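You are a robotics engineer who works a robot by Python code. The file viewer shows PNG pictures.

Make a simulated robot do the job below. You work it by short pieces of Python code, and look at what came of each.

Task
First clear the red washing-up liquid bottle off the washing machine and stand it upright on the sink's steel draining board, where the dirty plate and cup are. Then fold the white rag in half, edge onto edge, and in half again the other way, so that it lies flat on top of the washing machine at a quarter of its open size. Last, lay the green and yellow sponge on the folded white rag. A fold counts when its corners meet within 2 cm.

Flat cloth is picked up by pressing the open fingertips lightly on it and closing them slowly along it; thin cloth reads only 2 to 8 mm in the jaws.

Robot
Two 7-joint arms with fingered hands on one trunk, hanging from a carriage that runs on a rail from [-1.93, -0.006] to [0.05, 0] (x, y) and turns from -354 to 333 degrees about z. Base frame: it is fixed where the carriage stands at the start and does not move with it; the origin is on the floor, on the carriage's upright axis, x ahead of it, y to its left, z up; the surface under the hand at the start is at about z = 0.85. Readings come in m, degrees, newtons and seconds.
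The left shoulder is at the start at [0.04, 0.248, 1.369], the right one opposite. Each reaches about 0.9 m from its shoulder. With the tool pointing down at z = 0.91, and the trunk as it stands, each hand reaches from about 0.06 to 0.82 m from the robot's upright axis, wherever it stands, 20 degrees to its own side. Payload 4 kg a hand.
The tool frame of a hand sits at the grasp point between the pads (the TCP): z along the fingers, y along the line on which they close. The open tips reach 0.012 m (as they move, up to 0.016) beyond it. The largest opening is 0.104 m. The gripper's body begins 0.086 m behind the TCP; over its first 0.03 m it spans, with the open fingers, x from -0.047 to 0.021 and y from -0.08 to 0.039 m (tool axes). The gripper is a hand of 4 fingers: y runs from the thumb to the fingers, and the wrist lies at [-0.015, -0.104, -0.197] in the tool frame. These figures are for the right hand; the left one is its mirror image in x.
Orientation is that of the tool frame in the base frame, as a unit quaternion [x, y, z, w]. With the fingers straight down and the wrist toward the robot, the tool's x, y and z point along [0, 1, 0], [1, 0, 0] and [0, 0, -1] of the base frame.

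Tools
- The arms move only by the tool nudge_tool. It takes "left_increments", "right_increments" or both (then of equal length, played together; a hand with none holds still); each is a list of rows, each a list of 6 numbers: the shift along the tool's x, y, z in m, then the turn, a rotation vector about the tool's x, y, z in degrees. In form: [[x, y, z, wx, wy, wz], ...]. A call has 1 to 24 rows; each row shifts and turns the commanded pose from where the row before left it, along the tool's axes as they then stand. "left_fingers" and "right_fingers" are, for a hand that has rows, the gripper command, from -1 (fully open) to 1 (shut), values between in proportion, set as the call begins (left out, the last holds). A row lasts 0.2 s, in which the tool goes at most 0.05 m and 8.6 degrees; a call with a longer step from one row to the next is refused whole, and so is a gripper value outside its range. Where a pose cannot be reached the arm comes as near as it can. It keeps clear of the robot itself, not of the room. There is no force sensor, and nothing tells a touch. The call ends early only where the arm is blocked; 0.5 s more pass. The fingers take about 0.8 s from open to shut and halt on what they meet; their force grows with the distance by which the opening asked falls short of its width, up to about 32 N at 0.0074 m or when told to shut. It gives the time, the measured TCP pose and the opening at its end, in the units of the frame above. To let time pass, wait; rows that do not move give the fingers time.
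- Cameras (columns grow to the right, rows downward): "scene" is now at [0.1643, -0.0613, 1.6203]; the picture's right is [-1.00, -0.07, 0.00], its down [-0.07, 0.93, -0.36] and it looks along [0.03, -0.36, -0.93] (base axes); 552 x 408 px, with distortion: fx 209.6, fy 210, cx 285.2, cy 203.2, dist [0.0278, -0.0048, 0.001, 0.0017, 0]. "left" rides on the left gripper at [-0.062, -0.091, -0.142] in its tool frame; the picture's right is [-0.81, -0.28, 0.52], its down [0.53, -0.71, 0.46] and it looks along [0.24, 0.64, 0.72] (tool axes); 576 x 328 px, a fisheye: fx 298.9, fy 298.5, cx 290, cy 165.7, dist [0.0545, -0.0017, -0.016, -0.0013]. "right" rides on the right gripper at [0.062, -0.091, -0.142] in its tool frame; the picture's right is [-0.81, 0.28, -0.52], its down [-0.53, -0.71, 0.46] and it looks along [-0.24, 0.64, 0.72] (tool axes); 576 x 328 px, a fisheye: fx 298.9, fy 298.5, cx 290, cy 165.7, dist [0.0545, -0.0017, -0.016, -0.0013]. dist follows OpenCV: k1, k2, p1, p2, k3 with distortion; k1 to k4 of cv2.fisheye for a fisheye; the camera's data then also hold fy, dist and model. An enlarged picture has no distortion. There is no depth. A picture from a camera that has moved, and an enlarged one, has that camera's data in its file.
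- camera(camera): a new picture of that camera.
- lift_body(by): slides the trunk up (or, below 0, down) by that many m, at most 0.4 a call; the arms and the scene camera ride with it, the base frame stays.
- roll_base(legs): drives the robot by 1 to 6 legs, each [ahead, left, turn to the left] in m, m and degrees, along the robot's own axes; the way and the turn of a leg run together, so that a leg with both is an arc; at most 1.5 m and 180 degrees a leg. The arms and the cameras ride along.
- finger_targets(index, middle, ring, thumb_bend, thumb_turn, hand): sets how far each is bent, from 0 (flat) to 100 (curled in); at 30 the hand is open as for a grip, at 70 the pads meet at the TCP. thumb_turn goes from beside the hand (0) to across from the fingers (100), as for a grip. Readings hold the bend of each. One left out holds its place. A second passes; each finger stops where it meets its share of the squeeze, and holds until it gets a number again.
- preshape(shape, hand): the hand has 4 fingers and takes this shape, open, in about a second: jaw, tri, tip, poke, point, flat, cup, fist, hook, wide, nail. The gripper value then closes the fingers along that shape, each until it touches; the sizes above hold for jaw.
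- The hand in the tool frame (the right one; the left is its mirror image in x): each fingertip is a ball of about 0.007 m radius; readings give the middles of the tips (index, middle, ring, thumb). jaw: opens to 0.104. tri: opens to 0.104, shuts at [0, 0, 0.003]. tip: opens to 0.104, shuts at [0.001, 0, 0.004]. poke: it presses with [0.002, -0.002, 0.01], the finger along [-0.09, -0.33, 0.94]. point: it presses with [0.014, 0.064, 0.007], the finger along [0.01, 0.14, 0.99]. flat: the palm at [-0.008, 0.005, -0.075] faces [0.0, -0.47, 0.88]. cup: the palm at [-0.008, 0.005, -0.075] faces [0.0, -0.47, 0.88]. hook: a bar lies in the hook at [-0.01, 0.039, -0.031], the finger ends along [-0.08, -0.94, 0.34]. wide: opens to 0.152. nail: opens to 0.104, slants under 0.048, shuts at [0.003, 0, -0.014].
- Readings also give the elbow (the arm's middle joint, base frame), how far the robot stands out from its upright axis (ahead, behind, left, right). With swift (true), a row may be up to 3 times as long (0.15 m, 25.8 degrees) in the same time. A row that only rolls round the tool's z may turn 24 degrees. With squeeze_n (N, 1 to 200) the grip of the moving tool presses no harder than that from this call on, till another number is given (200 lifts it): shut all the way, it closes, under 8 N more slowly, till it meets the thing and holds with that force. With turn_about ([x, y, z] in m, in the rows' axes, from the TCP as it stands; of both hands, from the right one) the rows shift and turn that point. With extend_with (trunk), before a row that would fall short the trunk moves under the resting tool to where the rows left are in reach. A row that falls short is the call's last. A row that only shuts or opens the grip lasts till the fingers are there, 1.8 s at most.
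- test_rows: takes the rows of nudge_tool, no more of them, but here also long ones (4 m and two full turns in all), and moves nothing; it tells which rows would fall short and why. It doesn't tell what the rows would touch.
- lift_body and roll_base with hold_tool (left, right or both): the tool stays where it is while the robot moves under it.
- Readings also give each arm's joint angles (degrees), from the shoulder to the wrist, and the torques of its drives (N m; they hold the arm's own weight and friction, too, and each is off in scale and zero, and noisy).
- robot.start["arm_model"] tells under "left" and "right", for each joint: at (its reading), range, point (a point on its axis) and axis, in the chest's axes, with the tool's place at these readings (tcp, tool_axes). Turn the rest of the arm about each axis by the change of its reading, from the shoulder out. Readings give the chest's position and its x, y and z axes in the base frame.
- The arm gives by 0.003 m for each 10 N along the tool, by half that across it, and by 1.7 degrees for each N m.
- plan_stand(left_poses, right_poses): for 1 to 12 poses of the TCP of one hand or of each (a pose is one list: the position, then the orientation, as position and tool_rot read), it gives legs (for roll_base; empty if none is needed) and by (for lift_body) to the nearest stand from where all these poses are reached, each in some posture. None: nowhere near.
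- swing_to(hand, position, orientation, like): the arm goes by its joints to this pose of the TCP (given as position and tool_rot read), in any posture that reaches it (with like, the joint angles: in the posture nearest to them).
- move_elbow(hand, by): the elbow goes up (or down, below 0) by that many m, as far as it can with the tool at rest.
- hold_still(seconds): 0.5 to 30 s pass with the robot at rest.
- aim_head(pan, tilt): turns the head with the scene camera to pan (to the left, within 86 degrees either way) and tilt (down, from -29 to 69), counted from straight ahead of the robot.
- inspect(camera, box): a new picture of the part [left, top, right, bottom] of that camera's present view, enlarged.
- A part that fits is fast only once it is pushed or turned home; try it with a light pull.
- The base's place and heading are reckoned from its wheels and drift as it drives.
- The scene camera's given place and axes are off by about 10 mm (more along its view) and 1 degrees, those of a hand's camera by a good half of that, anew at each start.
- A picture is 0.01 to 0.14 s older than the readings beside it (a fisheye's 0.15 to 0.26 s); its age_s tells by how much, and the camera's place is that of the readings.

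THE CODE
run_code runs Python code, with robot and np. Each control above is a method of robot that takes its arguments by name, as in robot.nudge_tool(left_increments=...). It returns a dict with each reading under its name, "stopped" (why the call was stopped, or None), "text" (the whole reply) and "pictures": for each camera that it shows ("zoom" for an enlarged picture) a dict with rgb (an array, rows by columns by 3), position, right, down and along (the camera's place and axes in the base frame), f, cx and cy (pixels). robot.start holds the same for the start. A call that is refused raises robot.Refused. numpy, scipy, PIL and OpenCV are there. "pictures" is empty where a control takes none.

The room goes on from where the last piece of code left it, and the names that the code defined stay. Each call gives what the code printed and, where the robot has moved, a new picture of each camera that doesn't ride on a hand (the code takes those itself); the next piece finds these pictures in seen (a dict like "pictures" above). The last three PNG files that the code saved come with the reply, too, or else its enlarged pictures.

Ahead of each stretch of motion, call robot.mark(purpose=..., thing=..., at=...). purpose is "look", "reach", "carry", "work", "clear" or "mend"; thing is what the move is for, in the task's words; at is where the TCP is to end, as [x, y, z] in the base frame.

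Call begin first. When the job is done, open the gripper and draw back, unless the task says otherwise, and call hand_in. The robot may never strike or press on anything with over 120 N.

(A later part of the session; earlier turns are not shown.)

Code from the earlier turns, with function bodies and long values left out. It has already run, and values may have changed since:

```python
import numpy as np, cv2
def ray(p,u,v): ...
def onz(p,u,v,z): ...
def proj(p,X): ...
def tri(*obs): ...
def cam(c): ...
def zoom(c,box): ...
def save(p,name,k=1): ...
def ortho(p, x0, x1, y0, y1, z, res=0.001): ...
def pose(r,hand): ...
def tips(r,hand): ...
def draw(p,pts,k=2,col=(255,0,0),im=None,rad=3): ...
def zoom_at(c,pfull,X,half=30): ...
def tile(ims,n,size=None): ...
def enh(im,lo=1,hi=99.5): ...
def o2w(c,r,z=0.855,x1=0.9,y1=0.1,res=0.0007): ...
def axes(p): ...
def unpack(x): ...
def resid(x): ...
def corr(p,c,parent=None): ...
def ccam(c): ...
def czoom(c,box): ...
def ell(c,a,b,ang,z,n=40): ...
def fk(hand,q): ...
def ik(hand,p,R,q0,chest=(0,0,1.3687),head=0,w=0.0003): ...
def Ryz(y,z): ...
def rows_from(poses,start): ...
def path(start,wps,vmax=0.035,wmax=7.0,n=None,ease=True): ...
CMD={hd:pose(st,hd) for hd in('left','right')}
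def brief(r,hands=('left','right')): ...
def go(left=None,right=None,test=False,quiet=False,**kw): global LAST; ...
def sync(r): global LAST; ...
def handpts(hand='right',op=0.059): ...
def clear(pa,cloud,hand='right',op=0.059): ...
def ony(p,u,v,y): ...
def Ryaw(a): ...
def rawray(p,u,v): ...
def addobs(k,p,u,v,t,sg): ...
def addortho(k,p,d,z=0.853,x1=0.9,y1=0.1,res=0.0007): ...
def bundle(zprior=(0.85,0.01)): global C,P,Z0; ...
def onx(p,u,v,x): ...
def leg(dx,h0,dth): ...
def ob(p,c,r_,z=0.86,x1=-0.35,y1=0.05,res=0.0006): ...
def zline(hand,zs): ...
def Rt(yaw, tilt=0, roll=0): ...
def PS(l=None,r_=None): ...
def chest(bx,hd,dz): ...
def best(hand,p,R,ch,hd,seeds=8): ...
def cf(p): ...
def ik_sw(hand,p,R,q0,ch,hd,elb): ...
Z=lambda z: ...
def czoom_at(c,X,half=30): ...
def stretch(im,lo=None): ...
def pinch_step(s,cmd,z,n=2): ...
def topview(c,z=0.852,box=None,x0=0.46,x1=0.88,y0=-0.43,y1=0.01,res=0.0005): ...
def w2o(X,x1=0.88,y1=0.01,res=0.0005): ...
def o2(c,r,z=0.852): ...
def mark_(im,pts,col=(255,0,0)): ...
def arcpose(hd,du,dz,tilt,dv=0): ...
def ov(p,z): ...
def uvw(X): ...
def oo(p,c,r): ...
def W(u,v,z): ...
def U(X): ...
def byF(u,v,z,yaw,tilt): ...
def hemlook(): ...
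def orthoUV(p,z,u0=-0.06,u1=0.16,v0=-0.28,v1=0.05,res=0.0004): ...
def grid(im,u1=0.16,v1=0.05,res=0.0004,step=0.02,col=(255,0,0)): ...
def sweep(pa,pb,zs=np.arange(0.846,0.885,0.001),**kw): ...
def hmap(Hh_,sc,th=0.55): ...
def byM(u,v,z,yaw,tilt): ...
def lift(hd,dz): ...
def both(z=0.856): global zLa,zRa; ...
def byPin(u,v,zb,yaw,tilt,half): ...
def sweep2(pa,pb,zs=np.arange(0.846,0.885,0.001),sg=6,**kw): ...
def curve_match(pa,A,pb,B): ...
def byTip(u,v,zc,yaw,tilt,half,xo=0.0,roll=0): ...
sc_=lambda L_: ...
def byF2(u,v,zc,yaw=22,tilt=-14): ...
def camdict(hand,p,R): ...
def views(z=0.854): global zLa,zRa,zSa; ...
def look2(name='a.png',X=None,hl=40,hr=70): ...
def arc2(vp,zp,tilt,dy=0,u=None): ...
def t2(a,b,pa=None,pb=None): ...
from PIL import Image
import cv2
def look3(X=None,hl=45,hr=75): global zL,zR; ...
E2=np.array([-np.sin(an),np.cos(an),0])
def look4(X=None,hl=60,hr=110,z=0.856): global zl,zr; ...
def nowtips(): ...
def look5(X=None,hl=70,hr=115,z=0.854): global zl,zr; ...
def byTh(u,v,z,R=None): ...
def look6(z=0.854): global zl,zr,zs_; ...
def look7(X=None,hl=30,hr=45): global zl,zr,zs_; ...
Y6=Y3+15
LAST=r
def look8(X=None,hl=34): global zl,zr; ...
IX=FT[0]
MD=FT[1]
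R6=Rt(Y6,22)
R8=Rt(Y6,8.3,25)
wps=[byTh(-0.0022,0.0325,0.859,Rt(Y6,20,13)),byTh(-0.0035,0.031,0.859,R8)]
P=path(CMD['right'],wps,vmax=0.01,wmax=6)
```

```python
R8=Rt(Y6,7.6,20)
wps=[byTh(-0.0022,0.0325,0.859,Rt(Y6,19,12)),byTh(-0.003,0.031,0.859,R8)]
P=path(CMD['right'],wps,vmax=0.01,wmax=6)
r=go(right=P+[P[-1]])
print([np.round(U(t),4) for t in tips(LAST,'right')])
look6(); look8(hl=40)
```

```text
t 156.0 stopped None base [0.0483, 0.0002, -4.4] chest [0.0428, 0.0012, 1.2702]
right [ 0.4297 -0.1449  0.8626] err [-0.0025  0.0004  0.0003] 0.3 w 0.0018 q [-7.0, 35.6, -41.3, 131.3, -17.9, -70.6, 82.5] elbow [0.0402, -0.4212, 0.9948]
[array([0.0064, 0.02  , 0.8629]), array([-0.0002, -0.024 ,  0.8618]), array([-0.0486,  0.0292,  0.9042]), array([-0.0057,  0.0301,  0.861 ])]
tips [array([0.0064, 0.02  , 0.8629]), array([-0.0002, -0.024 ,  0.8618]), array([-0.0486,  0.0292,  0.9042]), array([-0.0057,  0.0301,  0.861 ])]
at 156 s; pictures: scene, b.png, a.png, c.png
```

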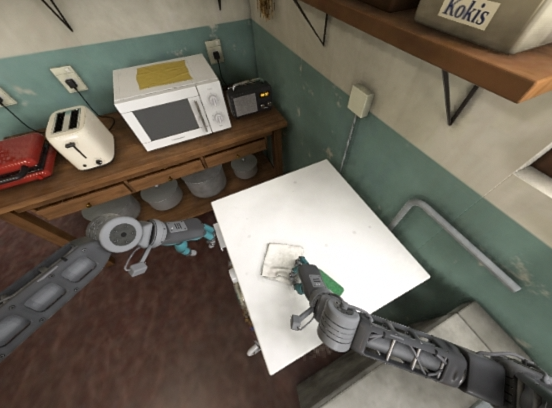

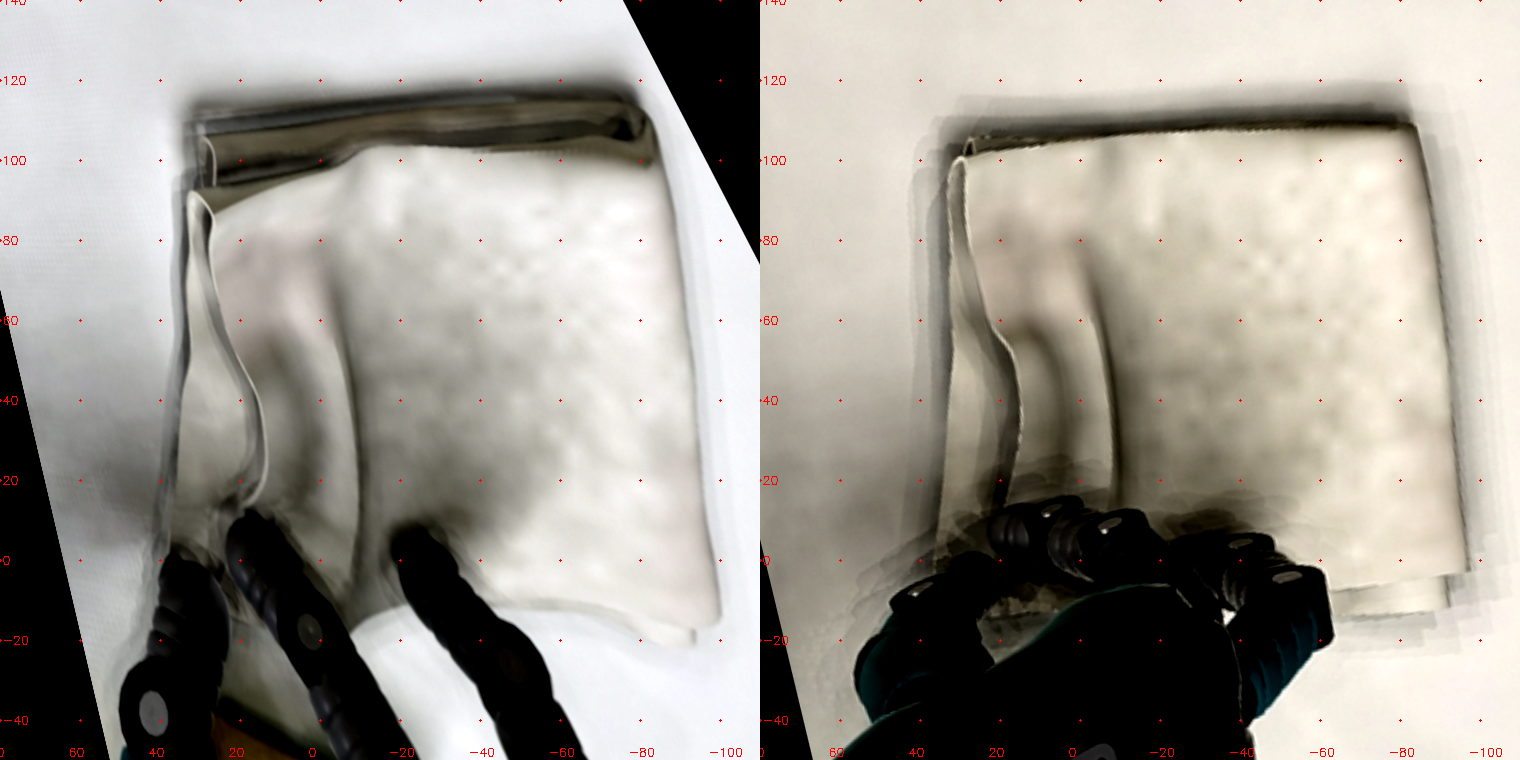

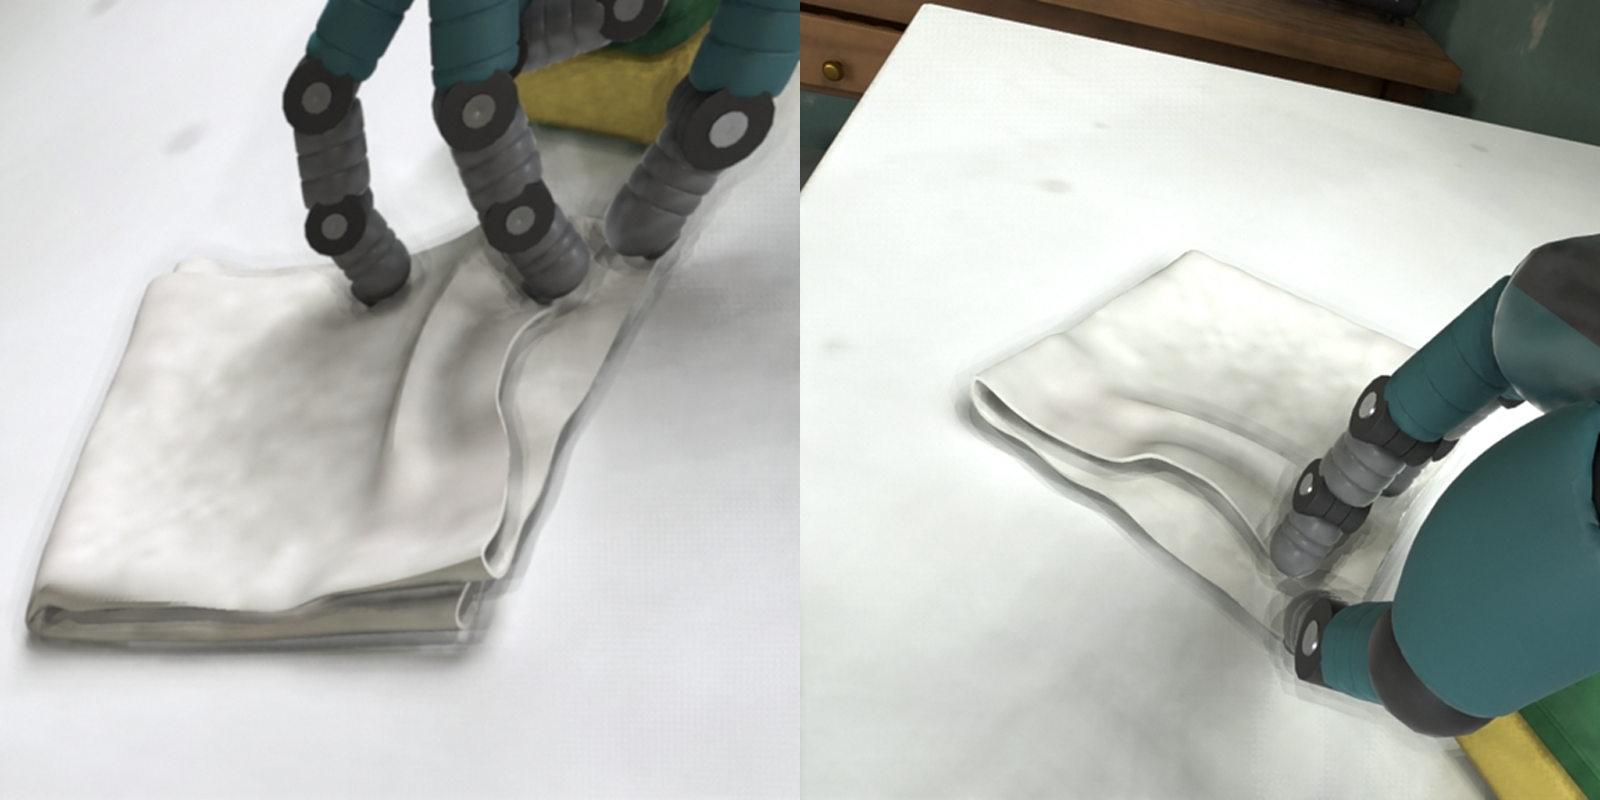

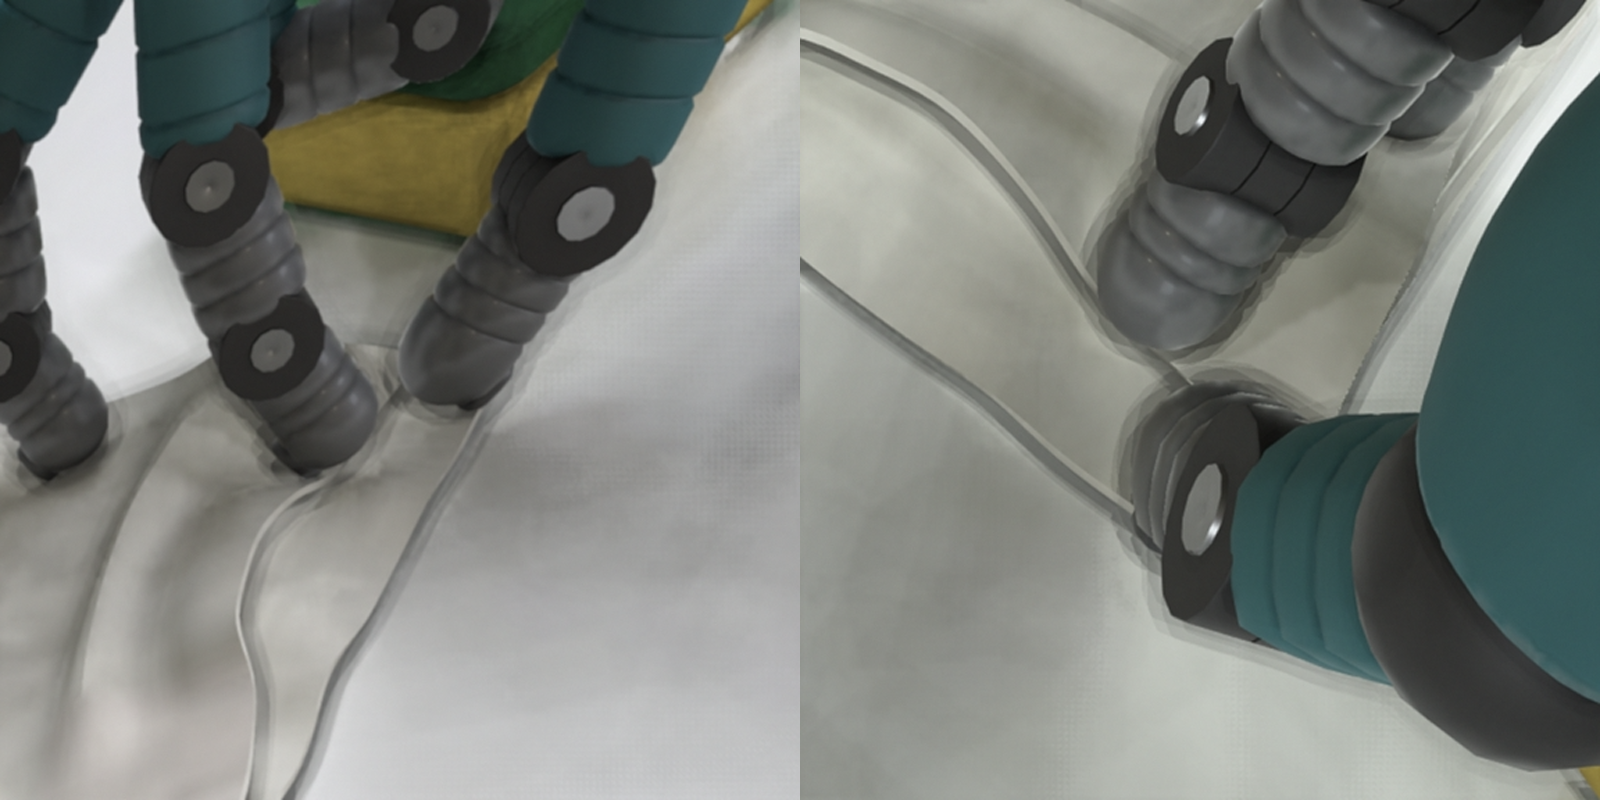

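```python
r=robot.finger_targets(middle=44,hand='right'); LAST=r
print(r['stopped'],r['right_bend'],r['right_fingertips'])
look6(); look8(hl=40)
```

```text
None [67.0, 43.0, 95.0, 72.0, 100.0] [[0.008, 0.0098, 0.004], [-0.0097, 0.0415, 0.0044], [-0.0248, -0.0073, -0.0547], [0.0002, -0.003, 0.0025]]
tips [array([0.0064, 0.0197, 0.8634]), array([-0.0013, -0.0158,  0.8615]), array([-0.0486,  0.0289,  0.9047]), array([-0.0044,  0.0298,  0.8604])]
at 157 s; pictures: scene, b.png, a.png, c.png
```

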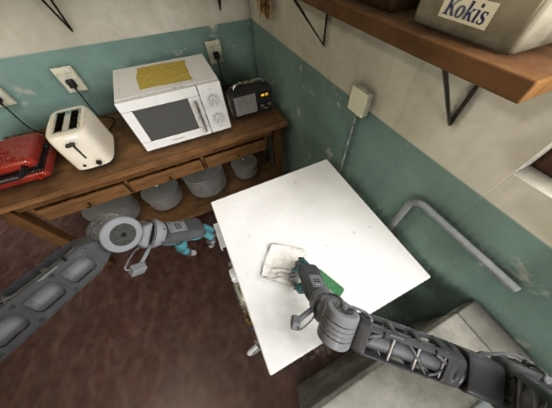

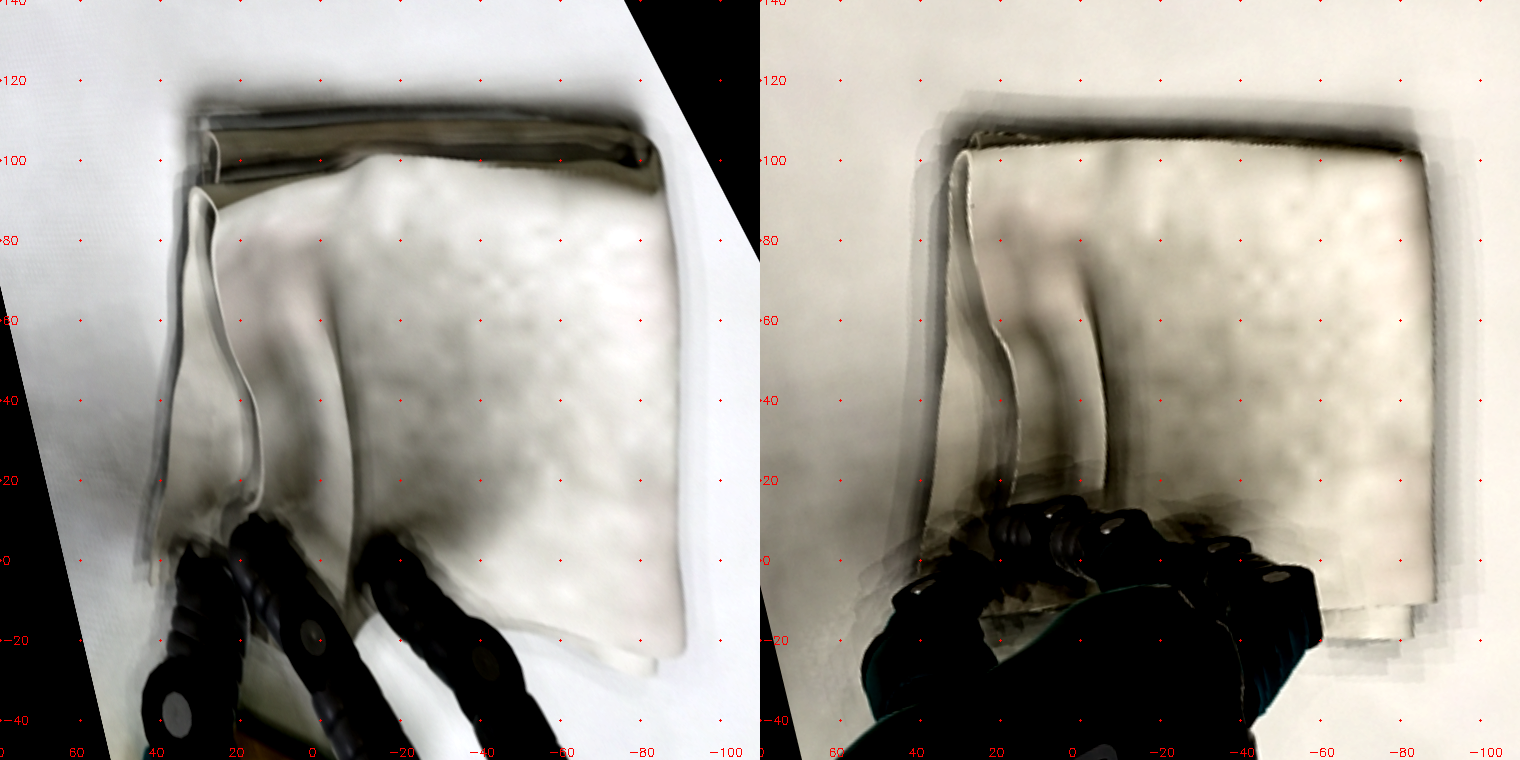

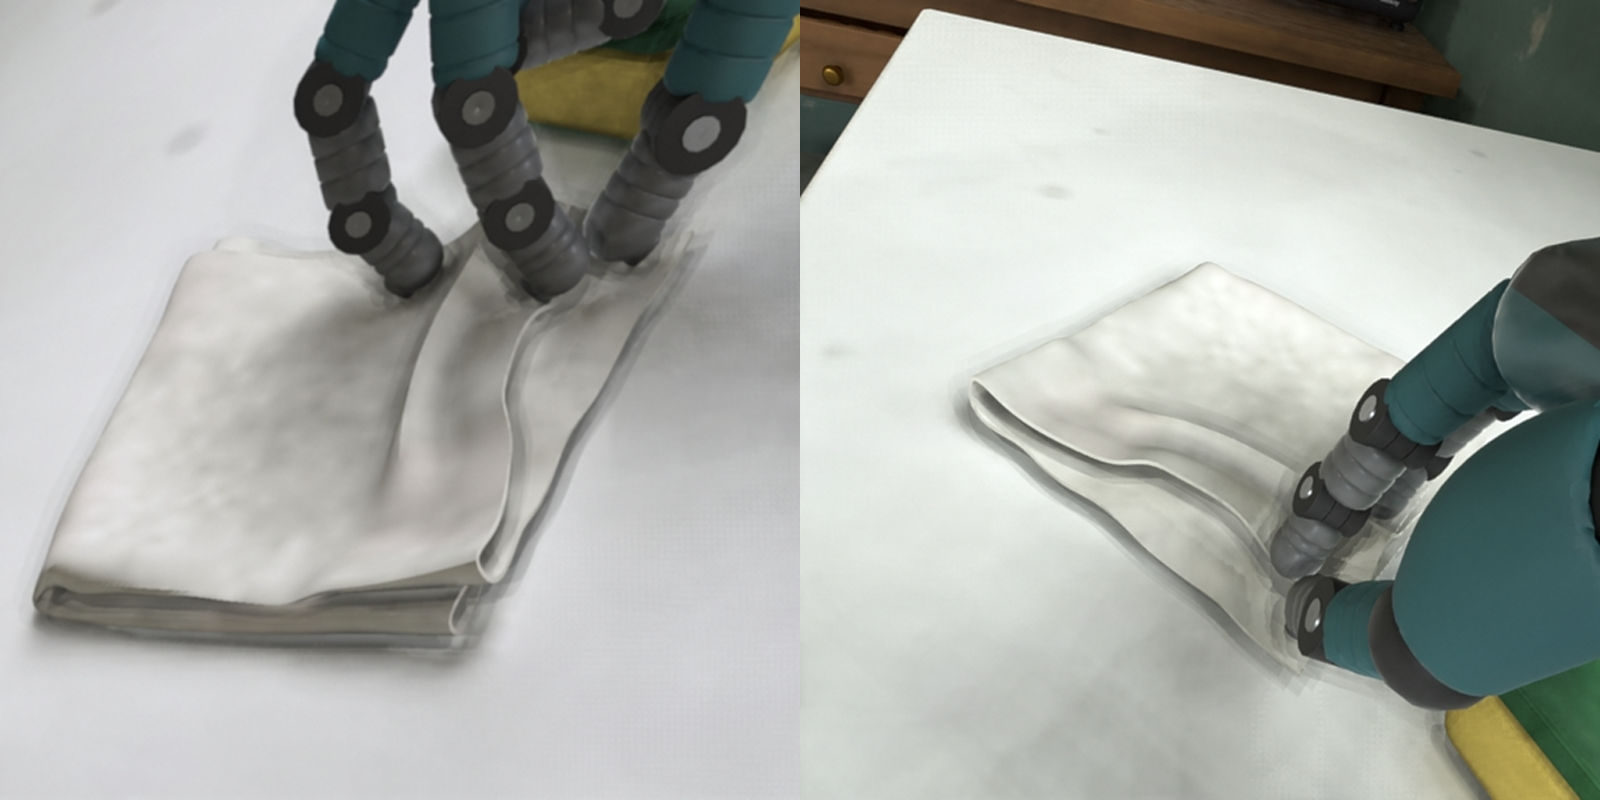

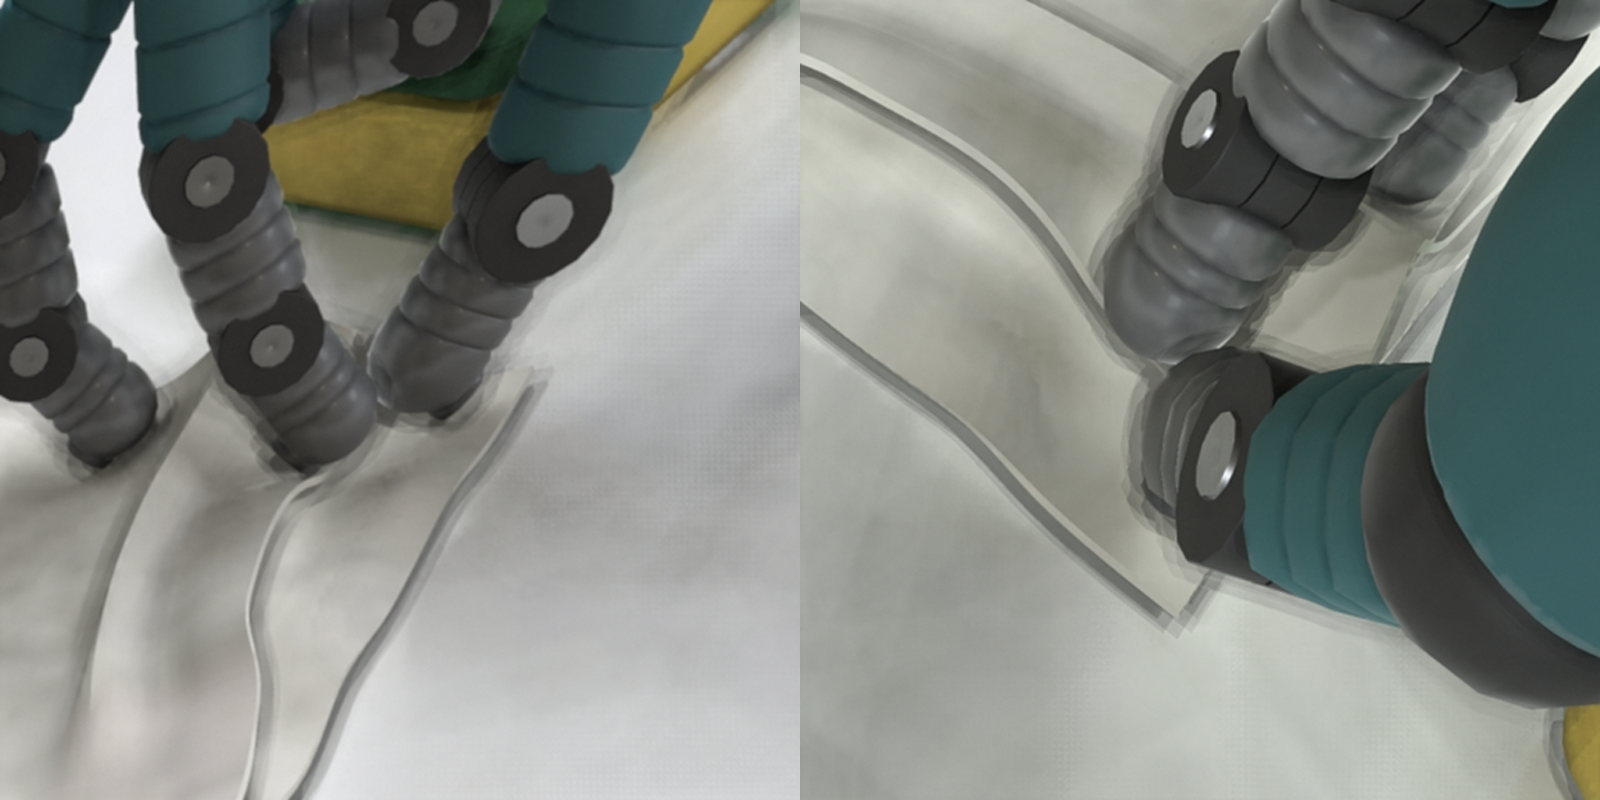

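```python
r=robot.finger_targets(thumb_bend=59,hand='right'); LAST=r
print(r['stopped'],r['right_bend'],r['right_fingertips'])
look6(); look8(W(0.0,0.028,0.858),hl=40)
```

```text
None [67.0, 44.0, 95.0, 41.0, 100.0] [[0.008, 0.0098, 0.004], [-0.0114, 0.0416, 0.0042], [-0.0248, -0.0073, -0.0547], [0.0002, -0.037, 0.0016]]
tips [array([0.0079, 0.0176, 0.8665]), array([-0.0013, -0.0184,  0.8638]), array([-0.0472,  0.0263,  0.9077]), array([-0.0119,  0.0603,  0.86  ])]
at 158 s; pictures: scene, b.png, a.png, c.png
```

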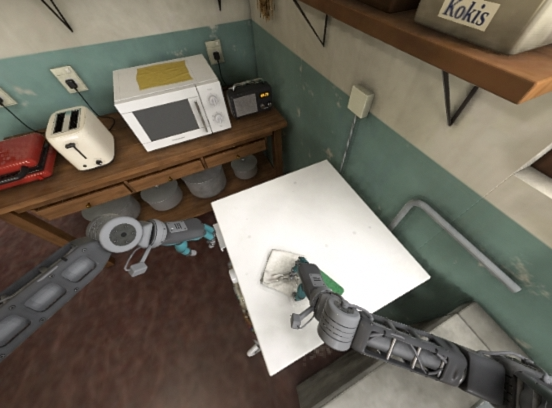

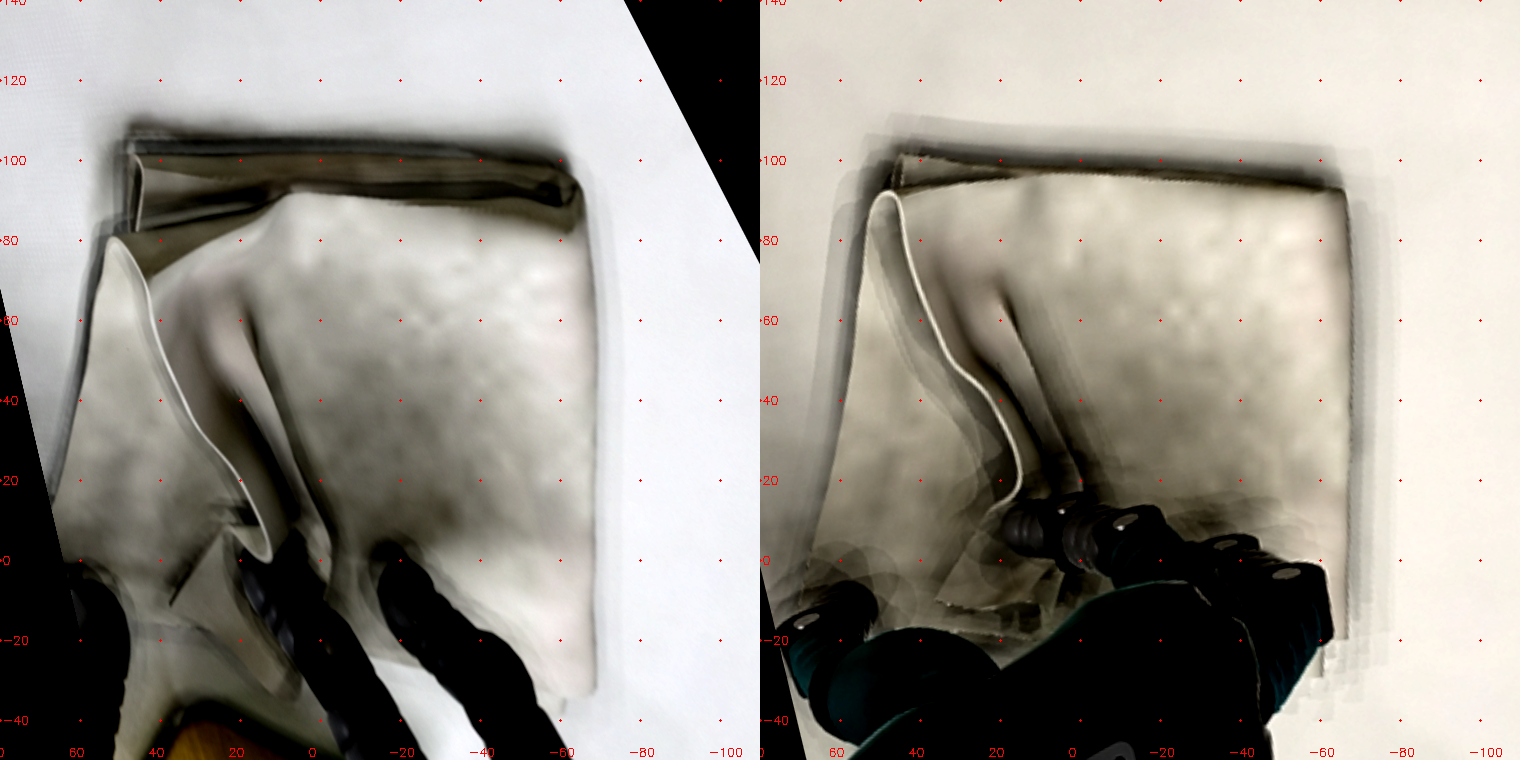

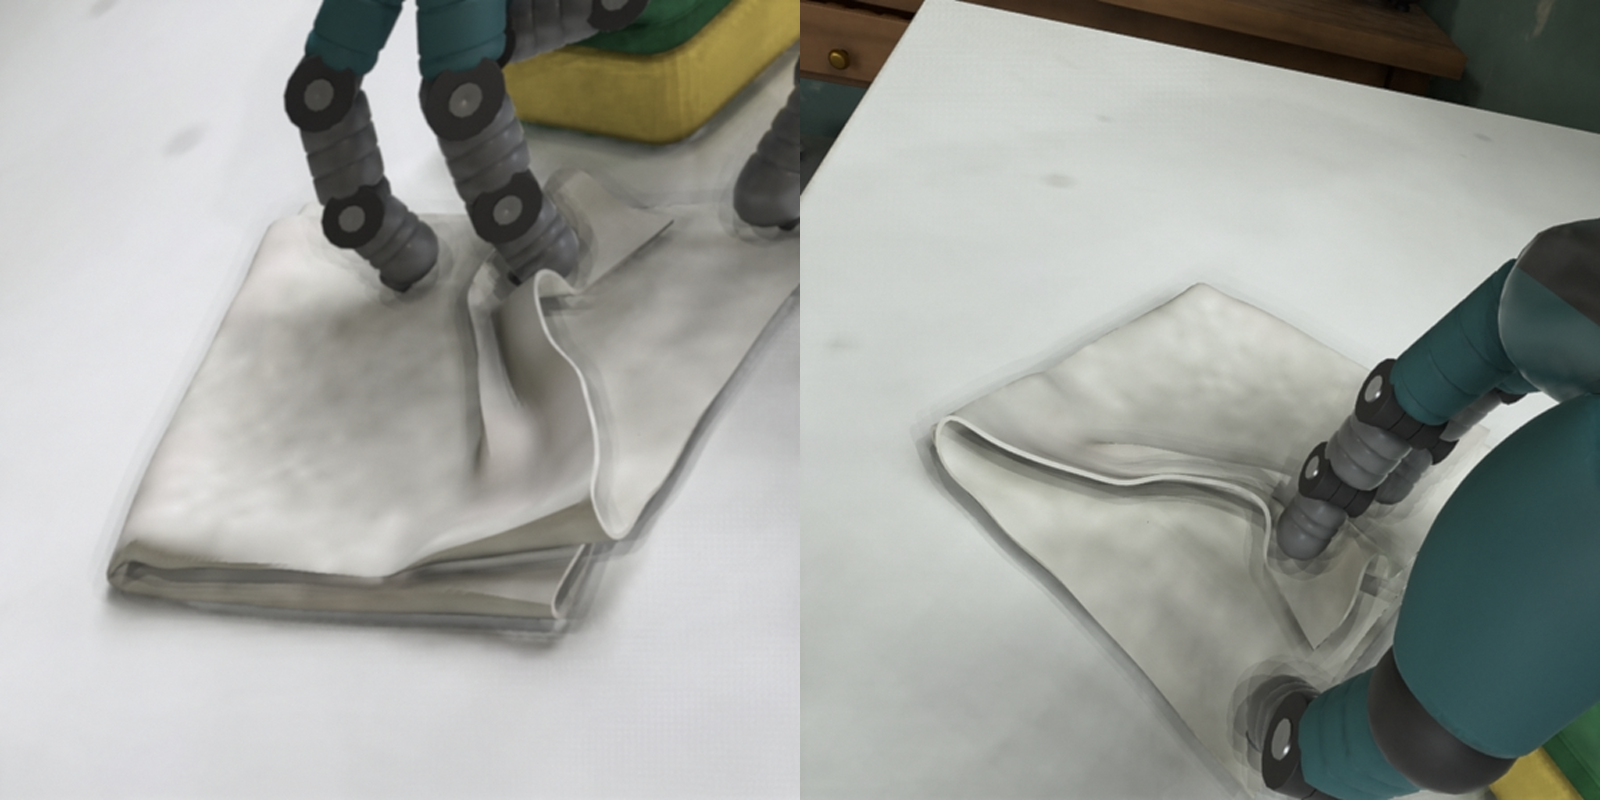

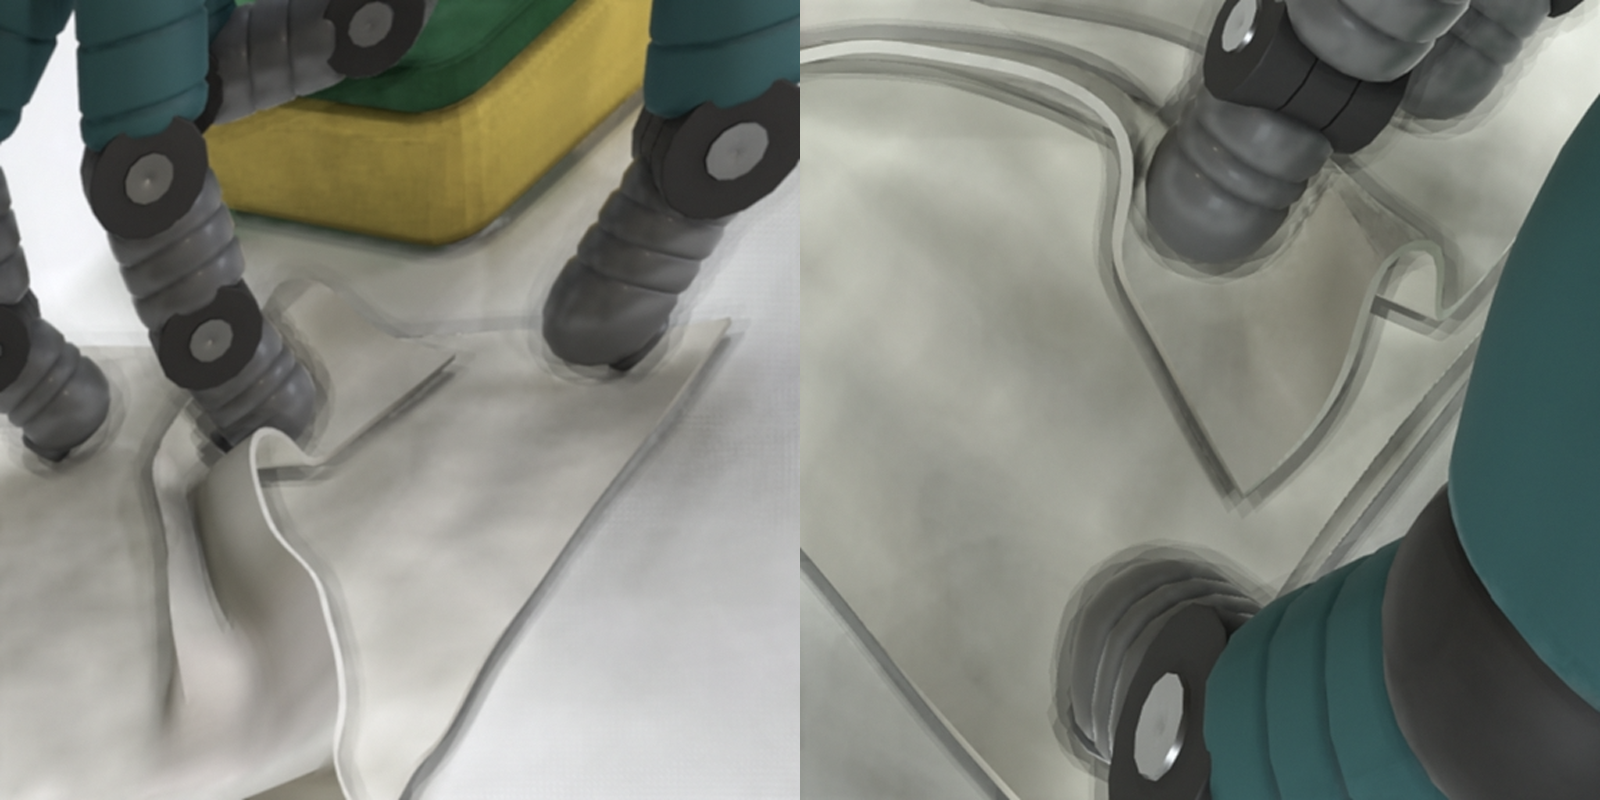

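```python
YL=-58
RL=Rt(YL,3)
THL=np.array([0,-0.034,0.003])
def byThL(u,v,z,R=None):
    R=RL if R is None else R
    return (W(u,v,z)-R.apply(THL),R)
wps=[byThL(0.17,0.06,0.935,Rt(-68,2)),byThL(0.112,0.040,0.897),byThL(0.104,0.039,0.882)]
PL=path(CMD['left'],wps,vmax=0.025,wmax=5)
print(len(PL))
pl,Rl=PL[-1]; pr,Rr=CMD['right']
kp={'cam':np.array([0.062,-0.091,-0.142]),'wrist':np.array([-0.015,-0.104,-0.197]),'palm':np.array([0,-0.03,-0.1]),'tcp':np.zeros(3)}
for a,x in kp.items():
    xl=pl+Rl.apply(x*np.array([-1,1,1]))
    print(a,'L',np.round(U(xl),3),'R',np.round(U(pr+Rr.apply(x)),3),'min d',min(round(float(np.linalg.norm(xl-(pr+Rr.apply(y)))),3) for y in kp.values()))
rr=go(left=PL+[byThL(0.097,0.039,0.86),byThL(0.097,0.039,0.86,Rt(YL,16))],test=True)
```

```text
11
cam L [0.065 0.12  1.024] R [-0.023  0.134  1.004] min d 0.092
wrist L [0.143 0.111 1.078] R [-0.115  0.127  1.027] min d 0.184
palm L [0.104 0.04  0.985] R [-0.047  0.057  0.952] min d 0.156
tcp L [0.093 0.007 0.887] R [-0.003  0.025  0.862] min d 0.102
every row is in reach
left fingertips at the last pose, as now bent (base frame): [[0.508, -0.113, 0.875], [0.524, -0.104, 0.875], [0.513, -0.056, 0.923], [0.491, -0.068, 0.862]]
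at 158 s; pictures: scene
```

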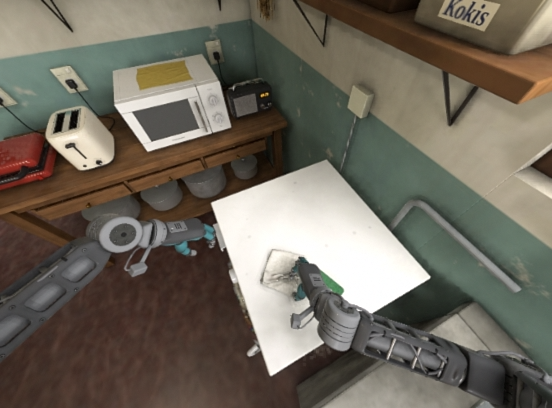

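```python
p0,R0=CMD['right']
YR=-22; RR=Rt(YR,-7,0)
IXr=np.array([0.0085,0.024,0.004])
def byIx(u,v,z,R=None):
    R=RR if R is None else R
    return (W(u,v,z)-R.apply(IXr),R)
wps=[(p0+np.array([0,0,0.016]),R0),(p0+np.array([0,0,0.040])-0.008*E2,Rt(Y6,3,12)),byIx(-0.024,-0.043,0.905)]
P=path(CMD['right'],wps,vmax=0.014,wmax=5)
print(len(P))
robot.mark(purpose='mend',thing='white rag',at=[float(x) for x in P[-1][0]])
r=go(right=P+[P[-1]])
look6()
```

```text
9
t 160.6 stopped None base [0.0483, 0.0002, -4.4] chest [0.0443, 0.0008, 1.2678]
right [ 0.4445 -0.2028  0.9089] err [-0.0021  0.001  -0.003 ] 0.47 w 0.0465 q [9.8, 32.4, -33.7, 130.0, 8.0, -101.2, 59.3] elbow [0.1255, -0.4171, 0.9927]
tips [array([-0.0293, -0.0274,  0.9037]), array([-0.0379, -0.0634,  0.8994]), array([-0.0637, -0.0287,  0.964 ]), array([-0.0581,  0.0253,  0.915 ])]
at 161 s; pictures: scene, b.png, a.png
```

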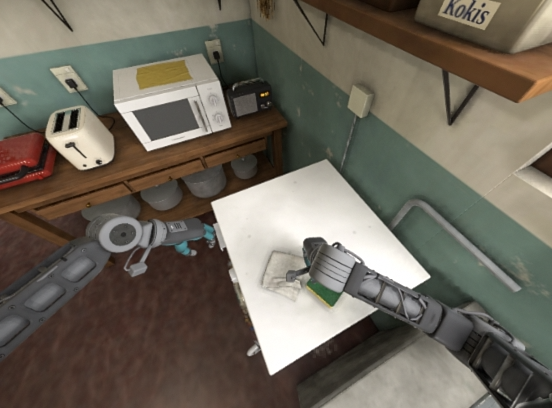

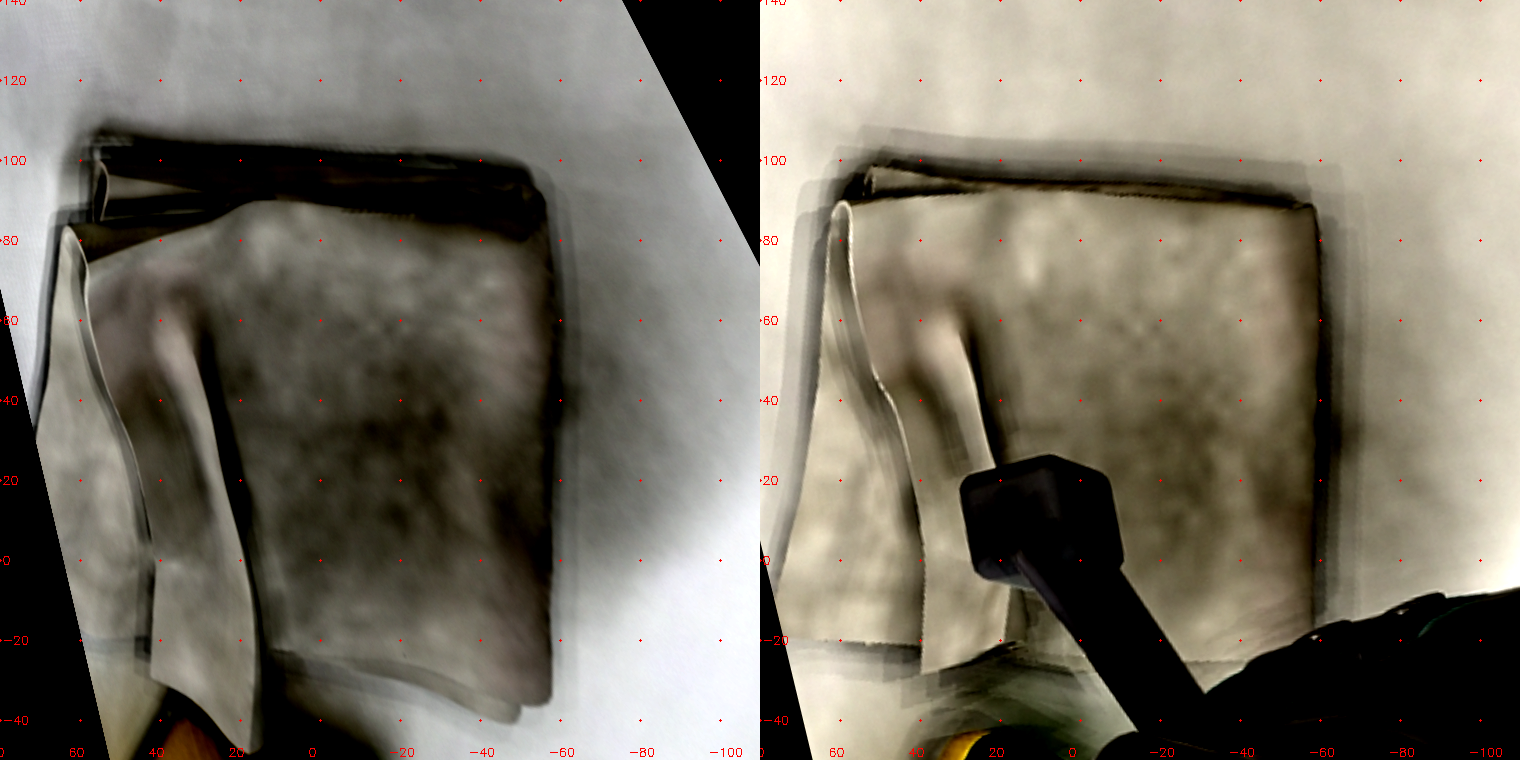

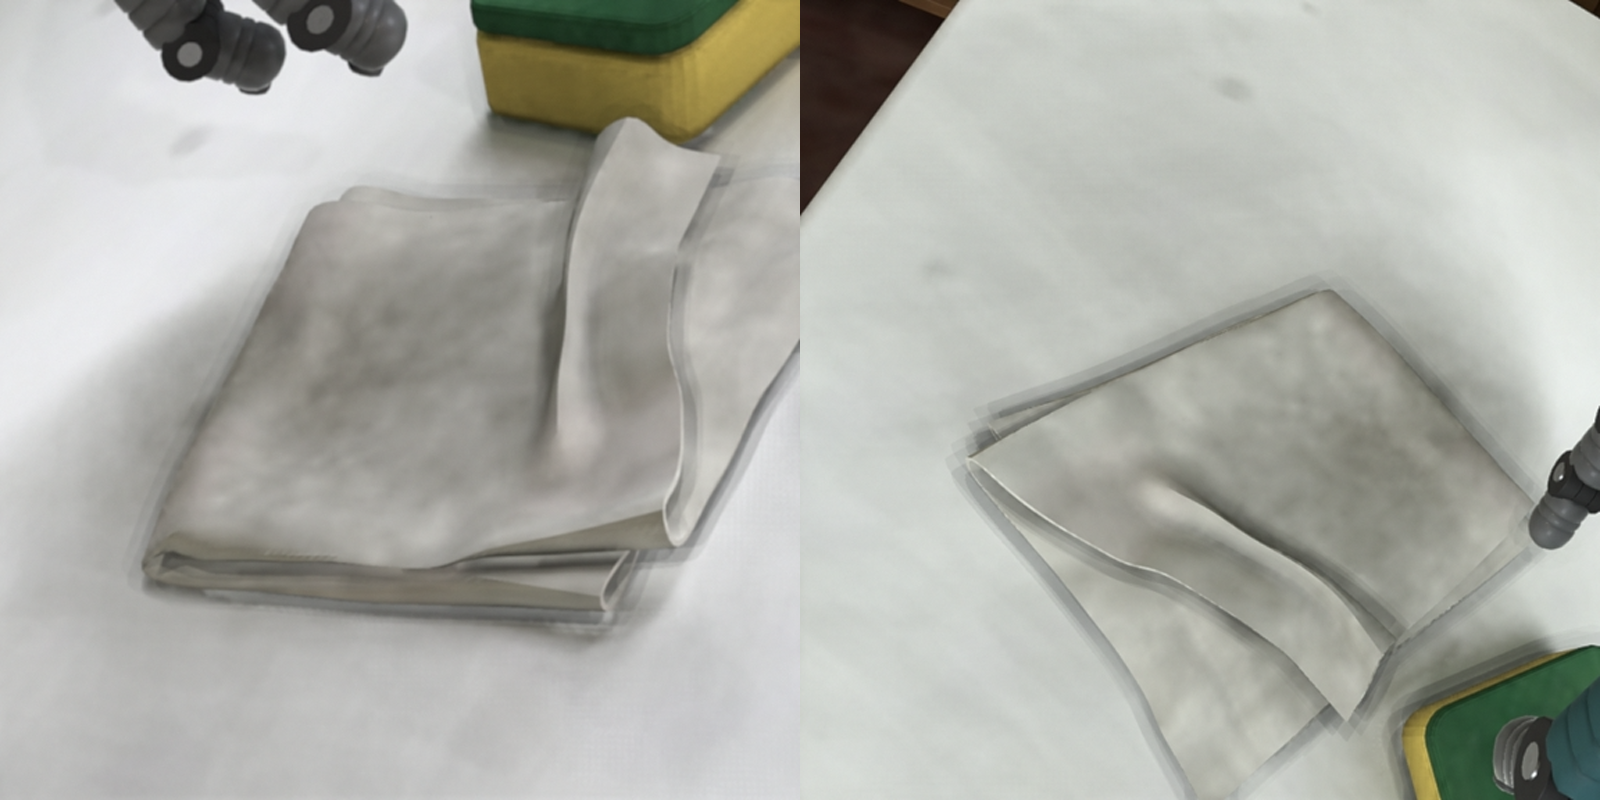

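```python
Xc=W(-0.028,-0.03,0.857)
zl4=czoom_at('left',Xc,26); zr4=czoom_at('right',Xc,55)
Image.fromarray(np.hstack([cv2.resize(p['rgb'],(800,800),interpolation=cv2.INTER_CUBIC) for p in (zl4,zr4)])).save('a.png')
kw=dict(u0=-0.06,u1=0.02,v0=-0.08,v1=0.04,res=0.00016)
Image.fromarray(np.hstack([grid(stretch(orthoUV(p,0.856,**kw)),0.02,0.04,0.00016,step=0.01) for p in (zl4,zr4)])).save('b.png')
Xc=W(0.09,0.04,0.857)
zl5=czoom_at('left',Xc,30); zs5=czoom_at('scene',Xc,14)
kw=dict(u0=0.05,u1=0.13,v0=-0.02,v1=0.08,res=0.00016)
Image.fromarray(np.hstack([grid(stretch(orthoUV(p,0.856,**kw)),0.13,0.08,0.00016,step=0.01) for p in (zl5,zs5)])).save('c.png')
```

```text
at 161 s; pictures: a.png, b.png, c.png
```

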